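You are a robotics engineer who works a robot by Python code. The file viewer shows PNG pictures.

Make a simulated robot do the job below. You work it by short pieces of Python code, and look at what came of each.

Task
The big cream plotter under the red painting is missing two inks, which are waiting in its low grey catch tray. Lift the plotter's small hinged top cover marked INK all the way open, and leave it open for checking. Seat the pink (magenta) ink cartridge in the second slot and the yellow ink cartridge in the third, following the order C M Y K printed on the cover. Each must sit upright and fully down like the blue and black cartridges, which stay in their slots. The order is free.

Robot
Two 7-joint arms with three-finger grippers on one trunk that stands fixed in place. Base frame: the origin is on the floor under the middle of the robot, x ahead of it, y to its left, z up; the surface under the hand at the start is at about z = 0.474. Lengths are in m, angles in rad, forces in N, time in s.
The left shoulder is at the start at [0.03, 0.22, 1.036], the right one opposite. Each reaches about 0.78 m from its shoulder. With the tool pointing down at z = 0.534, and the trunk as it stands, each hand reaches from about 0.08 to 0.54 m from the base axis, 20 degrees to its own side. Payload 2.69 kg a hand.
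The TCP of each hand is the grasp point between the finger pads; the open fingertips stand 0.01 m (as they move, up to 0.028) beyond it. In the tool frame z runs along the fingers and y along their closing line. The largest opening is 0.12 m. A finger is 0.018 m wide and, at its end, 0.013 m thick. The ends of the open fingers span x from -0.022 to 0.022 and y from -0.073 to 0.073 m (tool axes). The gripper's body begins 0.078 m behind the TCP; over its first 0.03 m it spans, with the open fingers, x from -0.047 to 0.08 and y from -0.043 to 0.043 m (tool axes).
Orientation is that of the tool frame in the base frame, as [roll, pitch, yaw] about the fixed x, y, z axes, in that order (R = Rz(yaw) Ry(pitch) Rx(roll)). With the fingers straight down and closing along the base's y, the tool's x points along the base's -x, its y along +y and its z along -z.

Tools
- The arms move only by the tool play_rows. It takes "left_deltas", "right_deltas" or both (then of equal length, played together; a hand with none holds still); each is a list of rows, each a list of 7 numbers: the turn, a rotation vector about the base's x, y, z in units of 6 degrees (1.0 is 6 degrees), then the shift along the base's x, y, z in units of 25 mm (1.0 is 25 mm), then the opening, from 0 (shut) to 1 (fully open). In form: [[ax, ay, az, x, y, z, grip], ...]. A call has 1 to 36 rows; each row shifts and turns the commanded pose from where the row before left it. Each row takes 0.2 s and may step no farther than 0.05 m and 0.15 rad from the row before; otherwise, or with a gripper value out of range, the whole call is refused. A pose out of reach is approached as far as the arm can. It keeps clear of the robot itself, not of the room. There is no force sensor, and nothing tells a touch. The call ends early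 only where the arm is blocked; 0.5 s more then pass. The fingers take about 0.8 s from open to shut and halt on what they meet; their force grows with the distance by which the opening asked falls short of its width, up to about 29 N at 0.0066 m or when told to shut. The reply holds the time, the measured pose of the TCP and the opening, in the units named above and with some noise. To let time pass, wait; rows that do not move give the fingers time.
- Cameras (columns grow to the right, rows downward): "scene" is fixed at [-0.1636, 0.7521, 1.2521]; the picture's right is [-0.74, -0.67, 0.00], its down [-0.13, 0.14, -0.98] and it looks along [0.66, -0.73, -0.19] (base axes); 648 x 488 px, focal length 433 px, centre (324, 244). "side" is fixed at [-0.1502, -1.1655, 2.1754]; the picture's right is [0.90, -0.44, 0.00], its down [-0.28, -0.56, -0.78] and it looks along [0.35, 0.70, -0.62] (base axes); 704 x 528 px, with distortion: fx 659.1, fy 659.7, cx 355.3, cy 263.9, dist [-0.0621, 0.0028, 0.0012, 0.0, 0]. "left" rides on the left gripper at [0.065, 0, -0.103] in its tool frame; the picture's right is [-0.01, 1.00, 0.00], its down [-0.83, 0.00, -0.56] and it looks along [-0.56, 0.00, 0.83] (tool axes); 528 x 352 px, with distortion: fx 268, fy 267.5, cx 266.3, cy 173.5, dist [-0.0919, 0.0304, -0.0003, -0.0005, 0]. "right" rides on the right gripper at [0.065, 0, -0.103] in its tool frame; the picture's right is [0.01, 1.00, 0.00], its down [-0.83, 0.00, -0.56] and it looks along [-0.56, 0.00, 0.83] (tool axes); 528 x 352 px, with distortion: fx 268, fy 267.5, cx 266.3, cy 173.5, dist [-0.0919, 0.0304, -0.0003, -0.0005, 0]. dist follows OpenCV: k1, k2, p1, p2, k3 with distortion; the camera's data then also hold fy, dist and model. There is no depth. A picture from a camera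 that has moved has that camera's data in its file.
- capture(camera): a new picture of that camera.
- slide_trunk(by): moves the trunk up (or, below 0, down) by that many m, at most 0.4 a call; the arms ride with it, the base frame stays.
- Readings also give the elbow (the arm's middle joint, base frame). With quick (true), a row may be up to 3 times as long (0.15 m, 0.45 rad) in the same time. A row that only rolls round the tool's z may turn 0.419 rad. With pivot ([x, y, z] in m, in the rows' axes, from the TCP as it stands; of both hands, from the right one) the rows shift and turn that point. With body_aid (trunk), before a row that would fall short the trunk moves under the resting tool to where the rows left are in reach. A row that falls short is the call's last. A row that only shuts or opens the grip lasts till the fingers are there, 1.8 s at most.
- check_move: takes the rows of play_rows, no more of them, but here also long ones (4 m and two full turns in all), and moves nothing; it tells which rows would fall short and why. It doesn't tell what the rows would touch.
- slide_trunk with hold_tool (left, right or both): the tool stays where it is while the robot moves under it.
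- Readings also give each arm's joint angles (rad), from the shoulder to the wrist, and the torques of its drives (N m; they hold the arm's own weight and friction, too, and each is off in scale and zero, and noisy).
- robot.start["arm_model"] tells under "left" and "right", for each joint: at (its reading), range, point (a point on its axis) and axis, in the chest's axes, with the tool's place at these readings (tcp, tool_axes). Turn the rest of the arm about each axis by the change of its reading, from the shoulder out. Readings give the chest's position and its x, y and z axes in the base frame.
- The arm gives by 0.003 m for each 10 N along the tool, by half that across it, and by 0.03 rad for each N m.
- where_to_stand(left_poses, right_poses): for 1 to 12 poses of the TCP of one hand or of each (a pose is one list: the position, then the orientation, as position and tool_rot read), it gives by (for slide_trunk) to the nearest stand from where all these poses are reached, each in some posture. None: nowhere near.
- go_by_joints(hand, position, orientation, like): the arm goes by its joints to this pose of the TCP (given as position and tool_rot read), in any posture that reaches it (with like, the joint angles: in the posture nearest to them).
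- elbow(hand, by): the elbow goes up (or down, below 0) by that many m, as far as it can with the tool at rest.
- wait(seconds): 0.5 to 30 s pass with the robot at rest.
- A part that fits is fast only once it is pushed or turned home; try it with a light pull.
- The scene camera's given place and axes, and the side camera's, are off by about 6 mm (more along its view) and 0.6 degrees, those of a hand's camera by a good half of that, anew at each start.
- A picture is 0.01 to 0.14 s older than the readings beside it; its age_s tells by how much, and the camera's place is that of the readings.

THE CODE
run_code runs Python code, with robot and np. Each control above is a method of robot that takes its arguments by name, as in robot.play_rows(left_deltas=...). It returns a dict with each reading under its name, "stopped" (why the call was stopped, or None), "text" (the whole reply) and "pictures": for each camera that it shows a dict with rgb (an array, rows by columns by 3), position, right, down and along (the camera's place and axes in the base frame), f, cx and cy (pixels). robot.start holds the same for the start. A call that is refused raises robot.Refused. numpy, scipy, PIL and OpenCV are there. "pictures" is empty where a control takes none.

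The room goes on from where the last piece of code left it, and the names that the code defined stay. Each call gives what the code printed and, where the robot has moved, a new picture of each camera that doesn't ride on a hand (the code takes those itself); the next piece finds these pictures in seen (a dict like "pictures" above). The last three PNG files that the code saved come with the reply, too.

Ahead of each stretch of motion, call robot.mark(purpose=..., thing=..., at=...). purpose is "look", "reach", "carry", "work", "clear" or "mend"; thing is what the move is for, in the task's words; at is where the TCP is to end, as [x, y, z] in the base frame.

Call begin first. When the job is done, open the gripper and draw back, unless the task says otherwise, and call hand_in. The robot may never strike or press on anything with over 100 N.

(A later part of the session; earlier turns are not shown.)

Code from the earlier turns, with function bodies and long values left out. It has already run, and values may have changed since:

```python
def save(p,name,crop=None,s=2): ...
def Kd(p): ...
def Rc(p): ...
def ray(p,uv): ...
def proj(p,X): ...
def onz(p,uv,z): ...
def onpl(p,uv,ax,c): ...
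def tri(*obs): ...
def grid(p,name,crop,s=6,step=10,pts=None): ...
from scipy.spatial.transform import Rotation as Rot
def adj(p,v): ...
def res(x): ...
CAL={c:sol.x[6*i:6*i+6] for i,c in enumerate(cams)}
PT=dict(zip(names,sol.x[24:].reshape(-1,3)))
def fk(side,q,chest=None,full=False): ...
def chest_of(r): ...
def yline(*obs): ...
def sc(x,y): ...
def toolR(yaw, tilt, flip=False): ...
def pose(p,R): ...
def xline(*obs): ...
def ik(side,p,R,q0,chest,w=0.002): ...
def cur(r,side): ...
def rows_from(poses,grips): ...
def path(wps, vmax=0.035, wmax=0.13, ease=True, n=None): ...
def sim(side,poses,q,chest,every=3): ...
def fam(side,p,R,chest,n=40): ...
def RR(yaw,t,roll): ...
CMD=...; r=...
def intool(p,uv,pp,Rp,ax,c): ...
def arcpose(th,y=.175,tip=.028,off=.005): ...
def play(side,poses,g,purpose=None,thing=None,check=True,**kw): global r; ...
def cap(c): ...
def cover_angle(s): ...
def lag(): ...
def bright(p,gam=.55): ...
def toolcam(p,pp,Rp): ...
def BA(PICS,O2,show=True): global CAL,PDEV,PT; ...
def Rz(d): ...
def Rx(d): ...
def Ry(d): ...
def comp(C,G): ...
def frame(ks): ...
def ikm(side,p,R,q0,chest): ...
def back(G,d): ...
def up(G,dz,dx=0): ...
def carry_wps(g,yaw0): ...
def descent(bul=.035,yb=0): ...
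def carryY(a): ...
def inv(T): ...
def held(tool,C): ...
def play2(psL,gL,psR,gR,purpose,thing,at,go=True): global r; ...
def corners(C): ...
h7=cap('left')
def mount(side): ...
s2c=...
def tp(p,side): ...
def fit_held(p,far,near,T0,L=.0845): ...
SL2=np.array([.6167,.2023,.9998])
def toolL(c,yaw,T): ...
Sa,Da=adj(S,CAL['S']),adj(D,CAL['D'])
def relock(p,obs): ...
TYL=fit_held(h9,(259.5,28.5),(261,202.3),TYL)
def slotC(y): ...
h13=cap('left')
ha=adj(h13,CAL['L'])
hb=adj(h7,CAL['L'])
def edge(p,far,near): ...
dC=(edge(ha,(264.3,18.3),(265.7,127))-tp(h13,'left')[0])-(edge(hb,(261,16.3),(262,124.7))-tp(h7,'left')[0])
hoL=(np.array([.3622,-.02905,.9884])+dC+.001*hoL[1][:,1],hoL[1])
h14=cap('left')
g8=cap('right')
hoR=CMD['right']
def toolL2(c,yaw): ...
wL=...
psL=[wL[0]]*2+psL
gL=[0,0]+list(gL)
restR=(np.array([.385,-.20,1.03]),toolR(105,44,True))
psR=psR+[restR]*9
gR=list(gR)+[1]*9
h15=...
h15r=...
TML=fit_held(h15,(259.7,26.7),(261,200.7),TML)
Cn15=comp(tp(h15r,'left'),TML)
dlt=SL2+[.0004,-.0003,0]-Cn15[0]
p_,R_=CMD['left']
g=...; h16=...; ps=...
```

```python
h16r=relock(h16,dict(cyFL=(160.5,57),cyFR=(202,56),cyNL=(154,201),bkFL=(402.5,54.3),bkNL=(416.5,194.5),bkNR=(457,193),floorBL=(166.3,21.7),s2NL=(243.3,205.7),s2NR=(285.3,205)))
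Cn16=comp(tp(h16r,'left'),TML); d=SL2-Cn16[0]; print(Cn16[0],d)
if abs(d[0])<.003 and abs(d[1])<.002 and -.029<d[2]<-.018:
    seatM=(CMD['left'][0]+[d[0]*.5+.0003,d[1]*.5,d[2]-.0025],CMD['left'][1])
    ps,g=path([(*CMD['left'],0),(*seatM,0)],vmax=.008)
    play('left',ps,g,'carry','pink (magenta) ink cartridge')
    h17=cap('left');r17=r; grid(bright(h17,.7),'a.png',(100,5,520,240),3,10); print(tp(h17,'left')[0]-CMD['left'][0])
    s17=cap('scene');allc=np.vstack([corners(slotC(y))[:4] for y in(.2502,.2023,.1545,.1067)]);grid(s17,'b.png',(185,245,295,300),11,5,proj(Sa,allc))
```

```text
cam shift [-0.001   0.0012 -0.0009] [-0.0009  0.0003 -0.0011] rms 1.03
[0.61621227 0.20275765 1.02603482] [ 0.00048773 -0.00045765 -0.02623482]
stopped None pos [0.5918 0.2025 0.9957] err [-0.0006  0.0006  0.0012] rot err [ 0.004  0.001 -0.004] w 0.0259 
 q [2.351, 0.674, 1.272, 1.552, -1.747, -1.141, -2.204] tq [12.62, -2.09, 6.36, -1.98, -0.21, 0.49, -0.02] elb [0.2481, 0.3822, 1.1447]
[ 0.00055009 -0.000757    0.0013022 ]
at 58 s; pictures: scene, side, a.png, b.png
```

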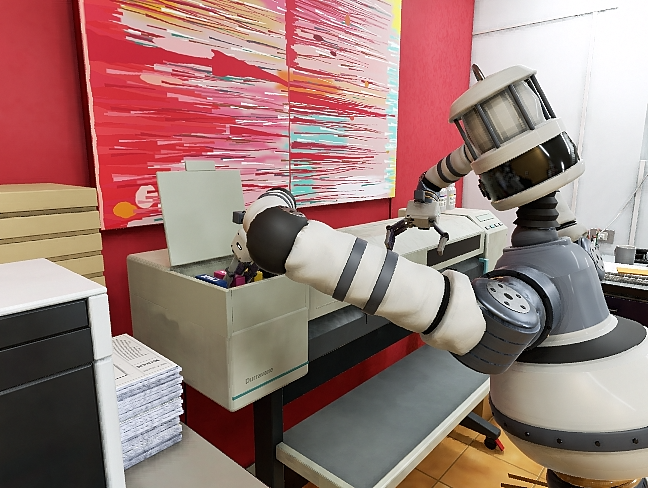

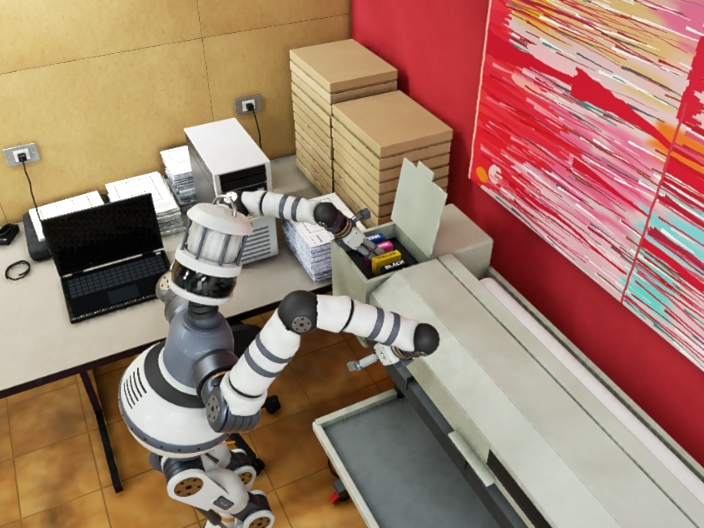

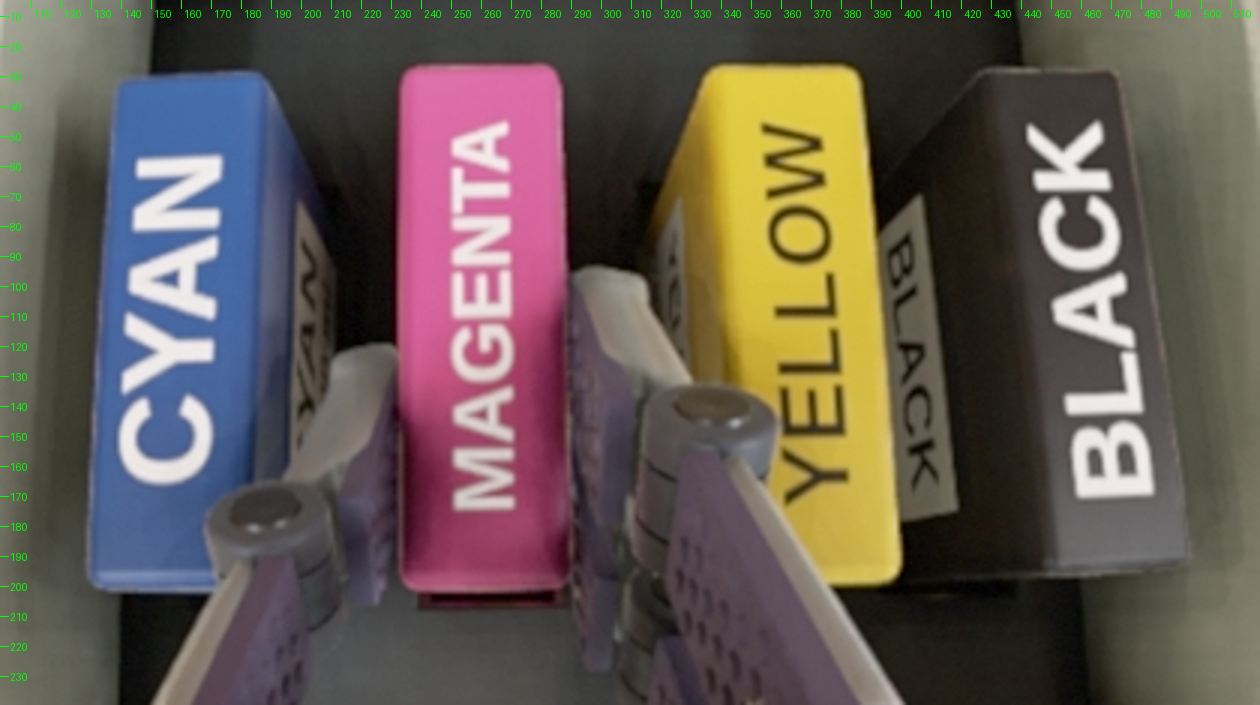

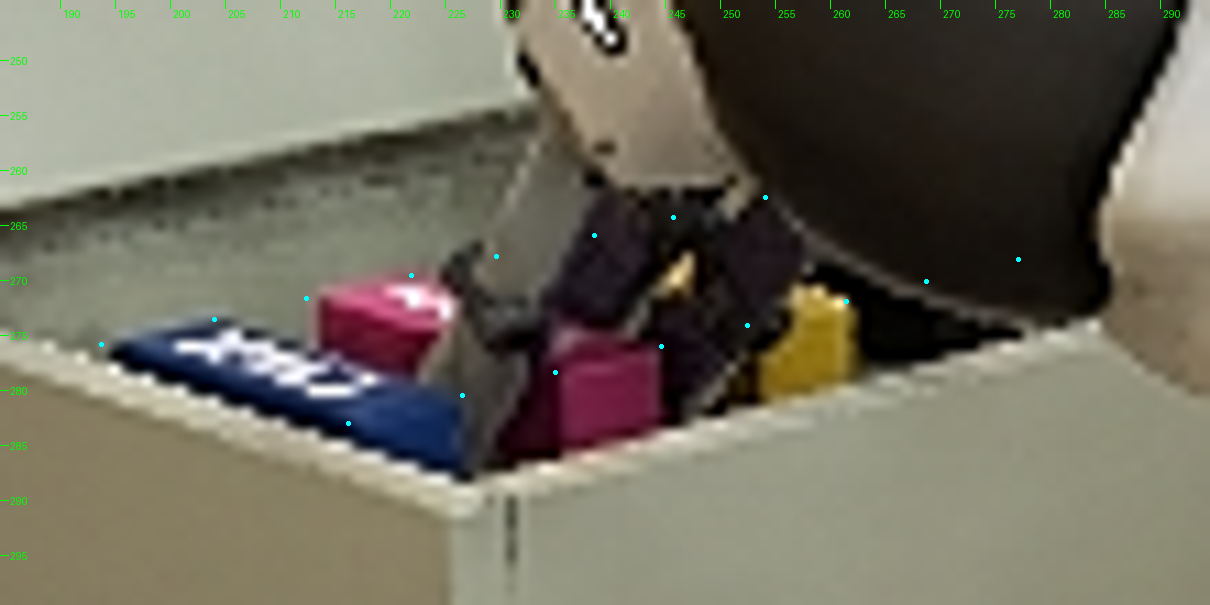

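```python
T=CMD['left']
play('left',[T,T],[.28],'clear','pink (magenta) ink cartridge')
ps,g=path([(*T,.28),(T[0]+[-.008,0,.028],T[1],.28),(T[0]+[-.035,0,.08],T[1],.5),(np.array([.475,.19,1.125]),toolR(0,52,True),1)],vmax=.028)
play('left',ps+[ps[-1]],list(g)+[1],'clear','pink (magenta) ink cartridge')
h18=cap('left');r18=r; save(bright(h18,.8),'a.png')
s18=cap('scene');d18=cap('side')
grid(s18,'b.png',(145,150,320,305),7,10,proj(Sa,allc))
grid(bright(d18,.8),'c.png',(325,150,465,290),8,10)
```

```text
stopped None pos [0.5918 0.2011 0.9933] err [-0.0006 -0.0008 -0.0012] rot err [ 0.004  0.002 -0.004] w 0.0331 
 q [2.351, 0.675, 1.272, 1.555, -1.749, -1.14, -2.203] tq [15.12, -0.78, 7.65, -2.25, -0.79, 0.71, 0.06] elb [0.2481, 0.3822, 1.1447]
stopped None pos [0.4744 0.1895 1.1277] err [-0.0006 -0.0005  0.0027] rot err [ 0.003 -0.    -0.006] w 0.1199 
 q [2.7, 0.85, 1.407, 1.99, -1.71, -1.388, -1.991] tq [9.86, -2.6, 6.46, -4.04, -1.02, 0.69, 0.01] elb [0.176, 0.4214, 1.1909]
at 61 s; pictures: scene, side, a.png, b.png, c.png
```

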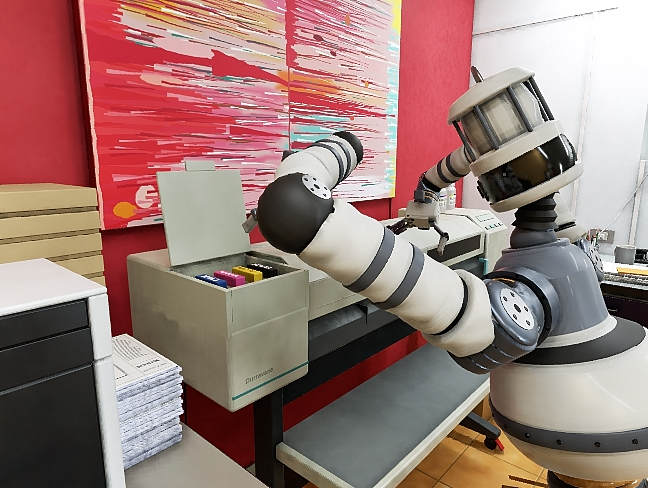

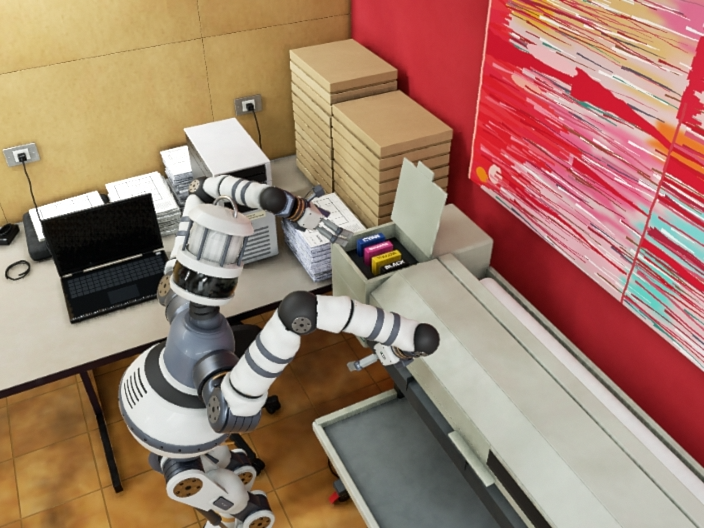

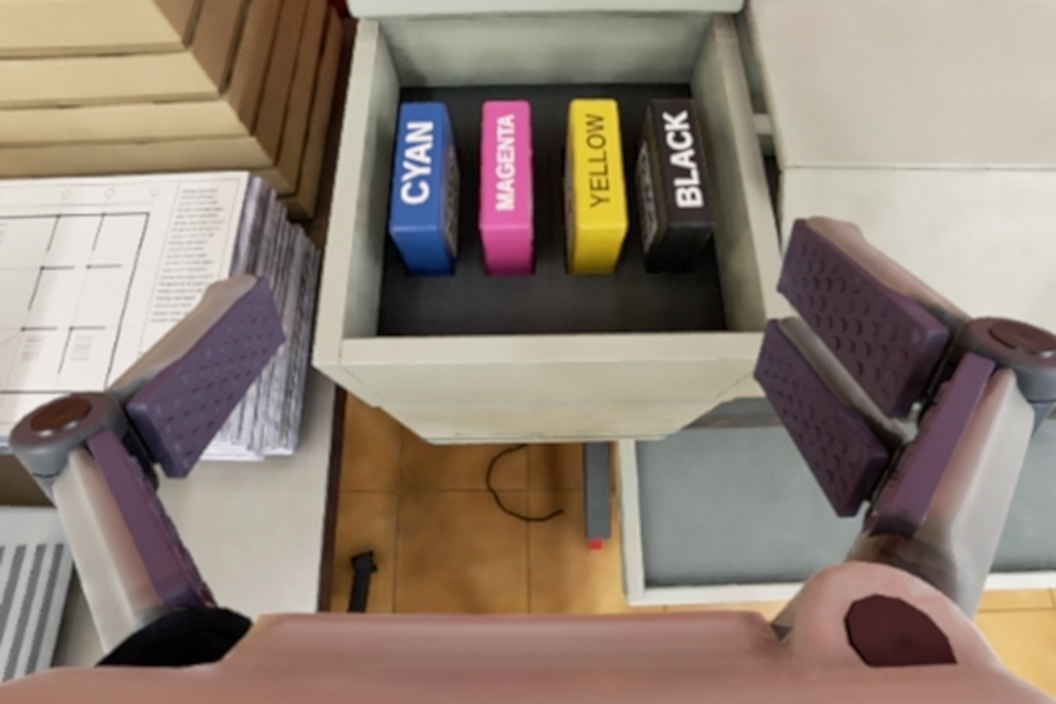

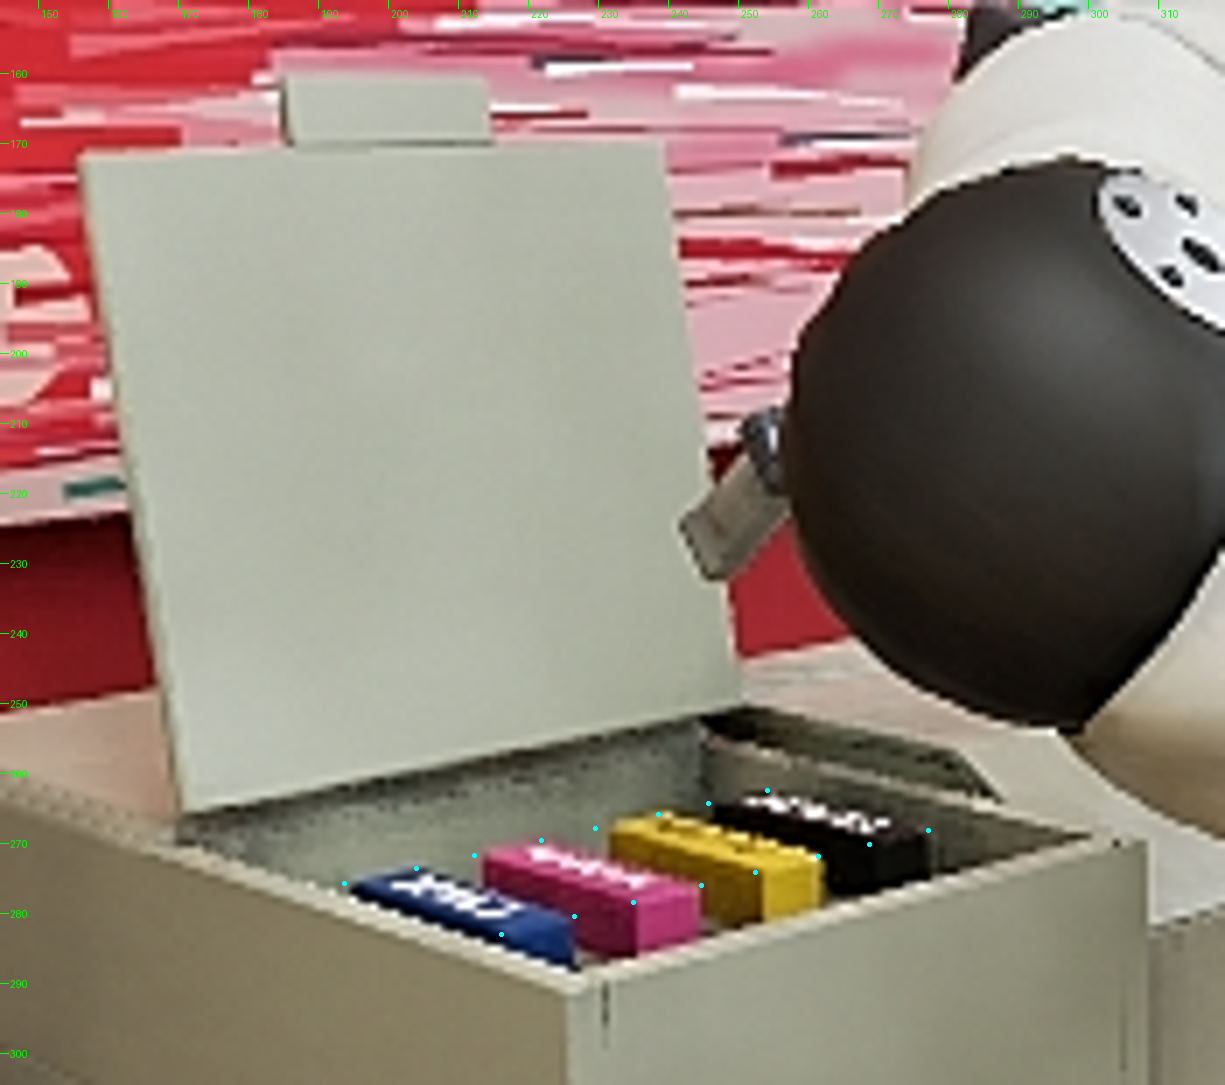

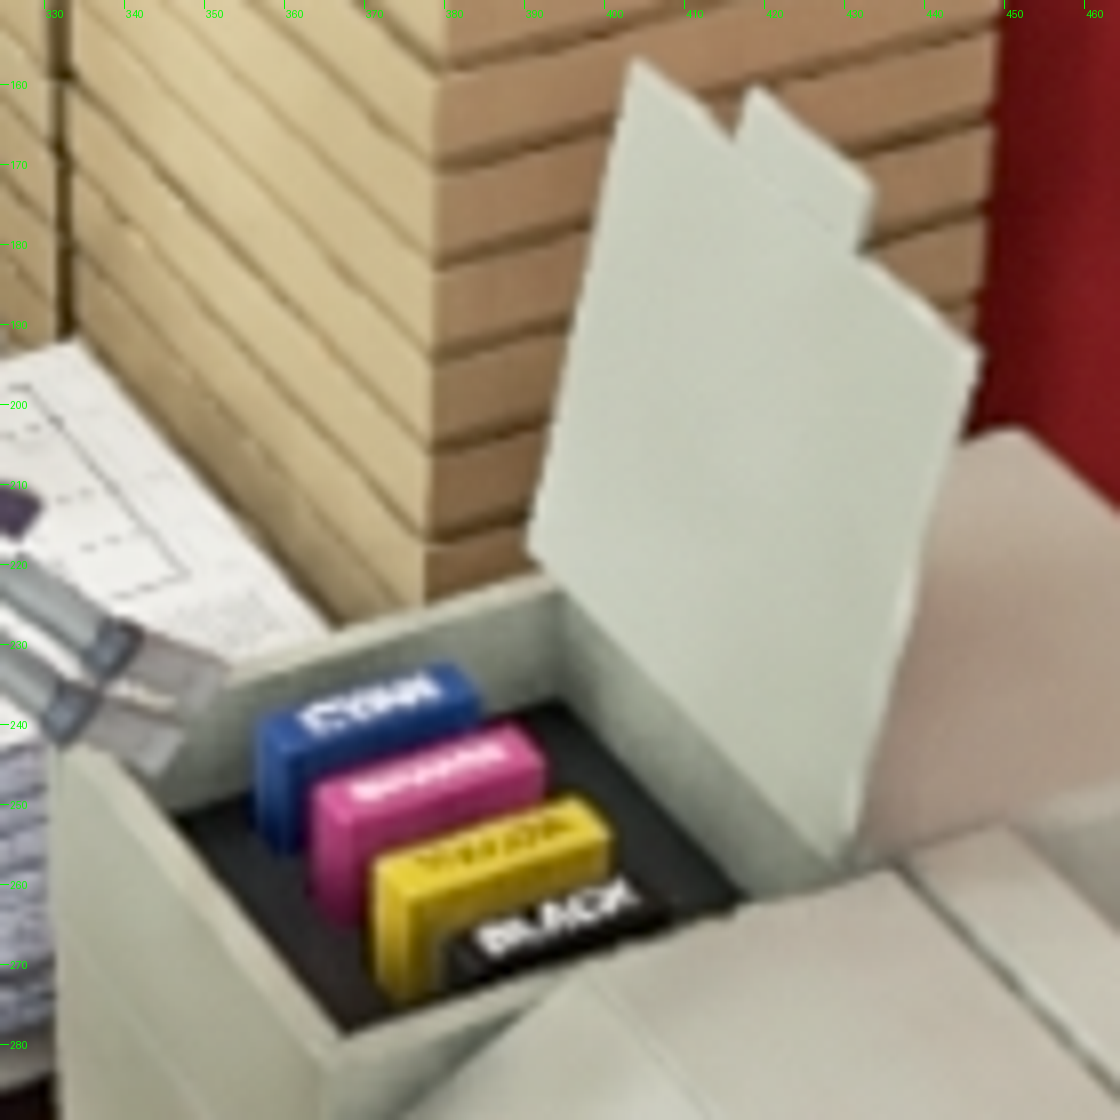

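Request:
hand_in()

```text
Handed in.
```

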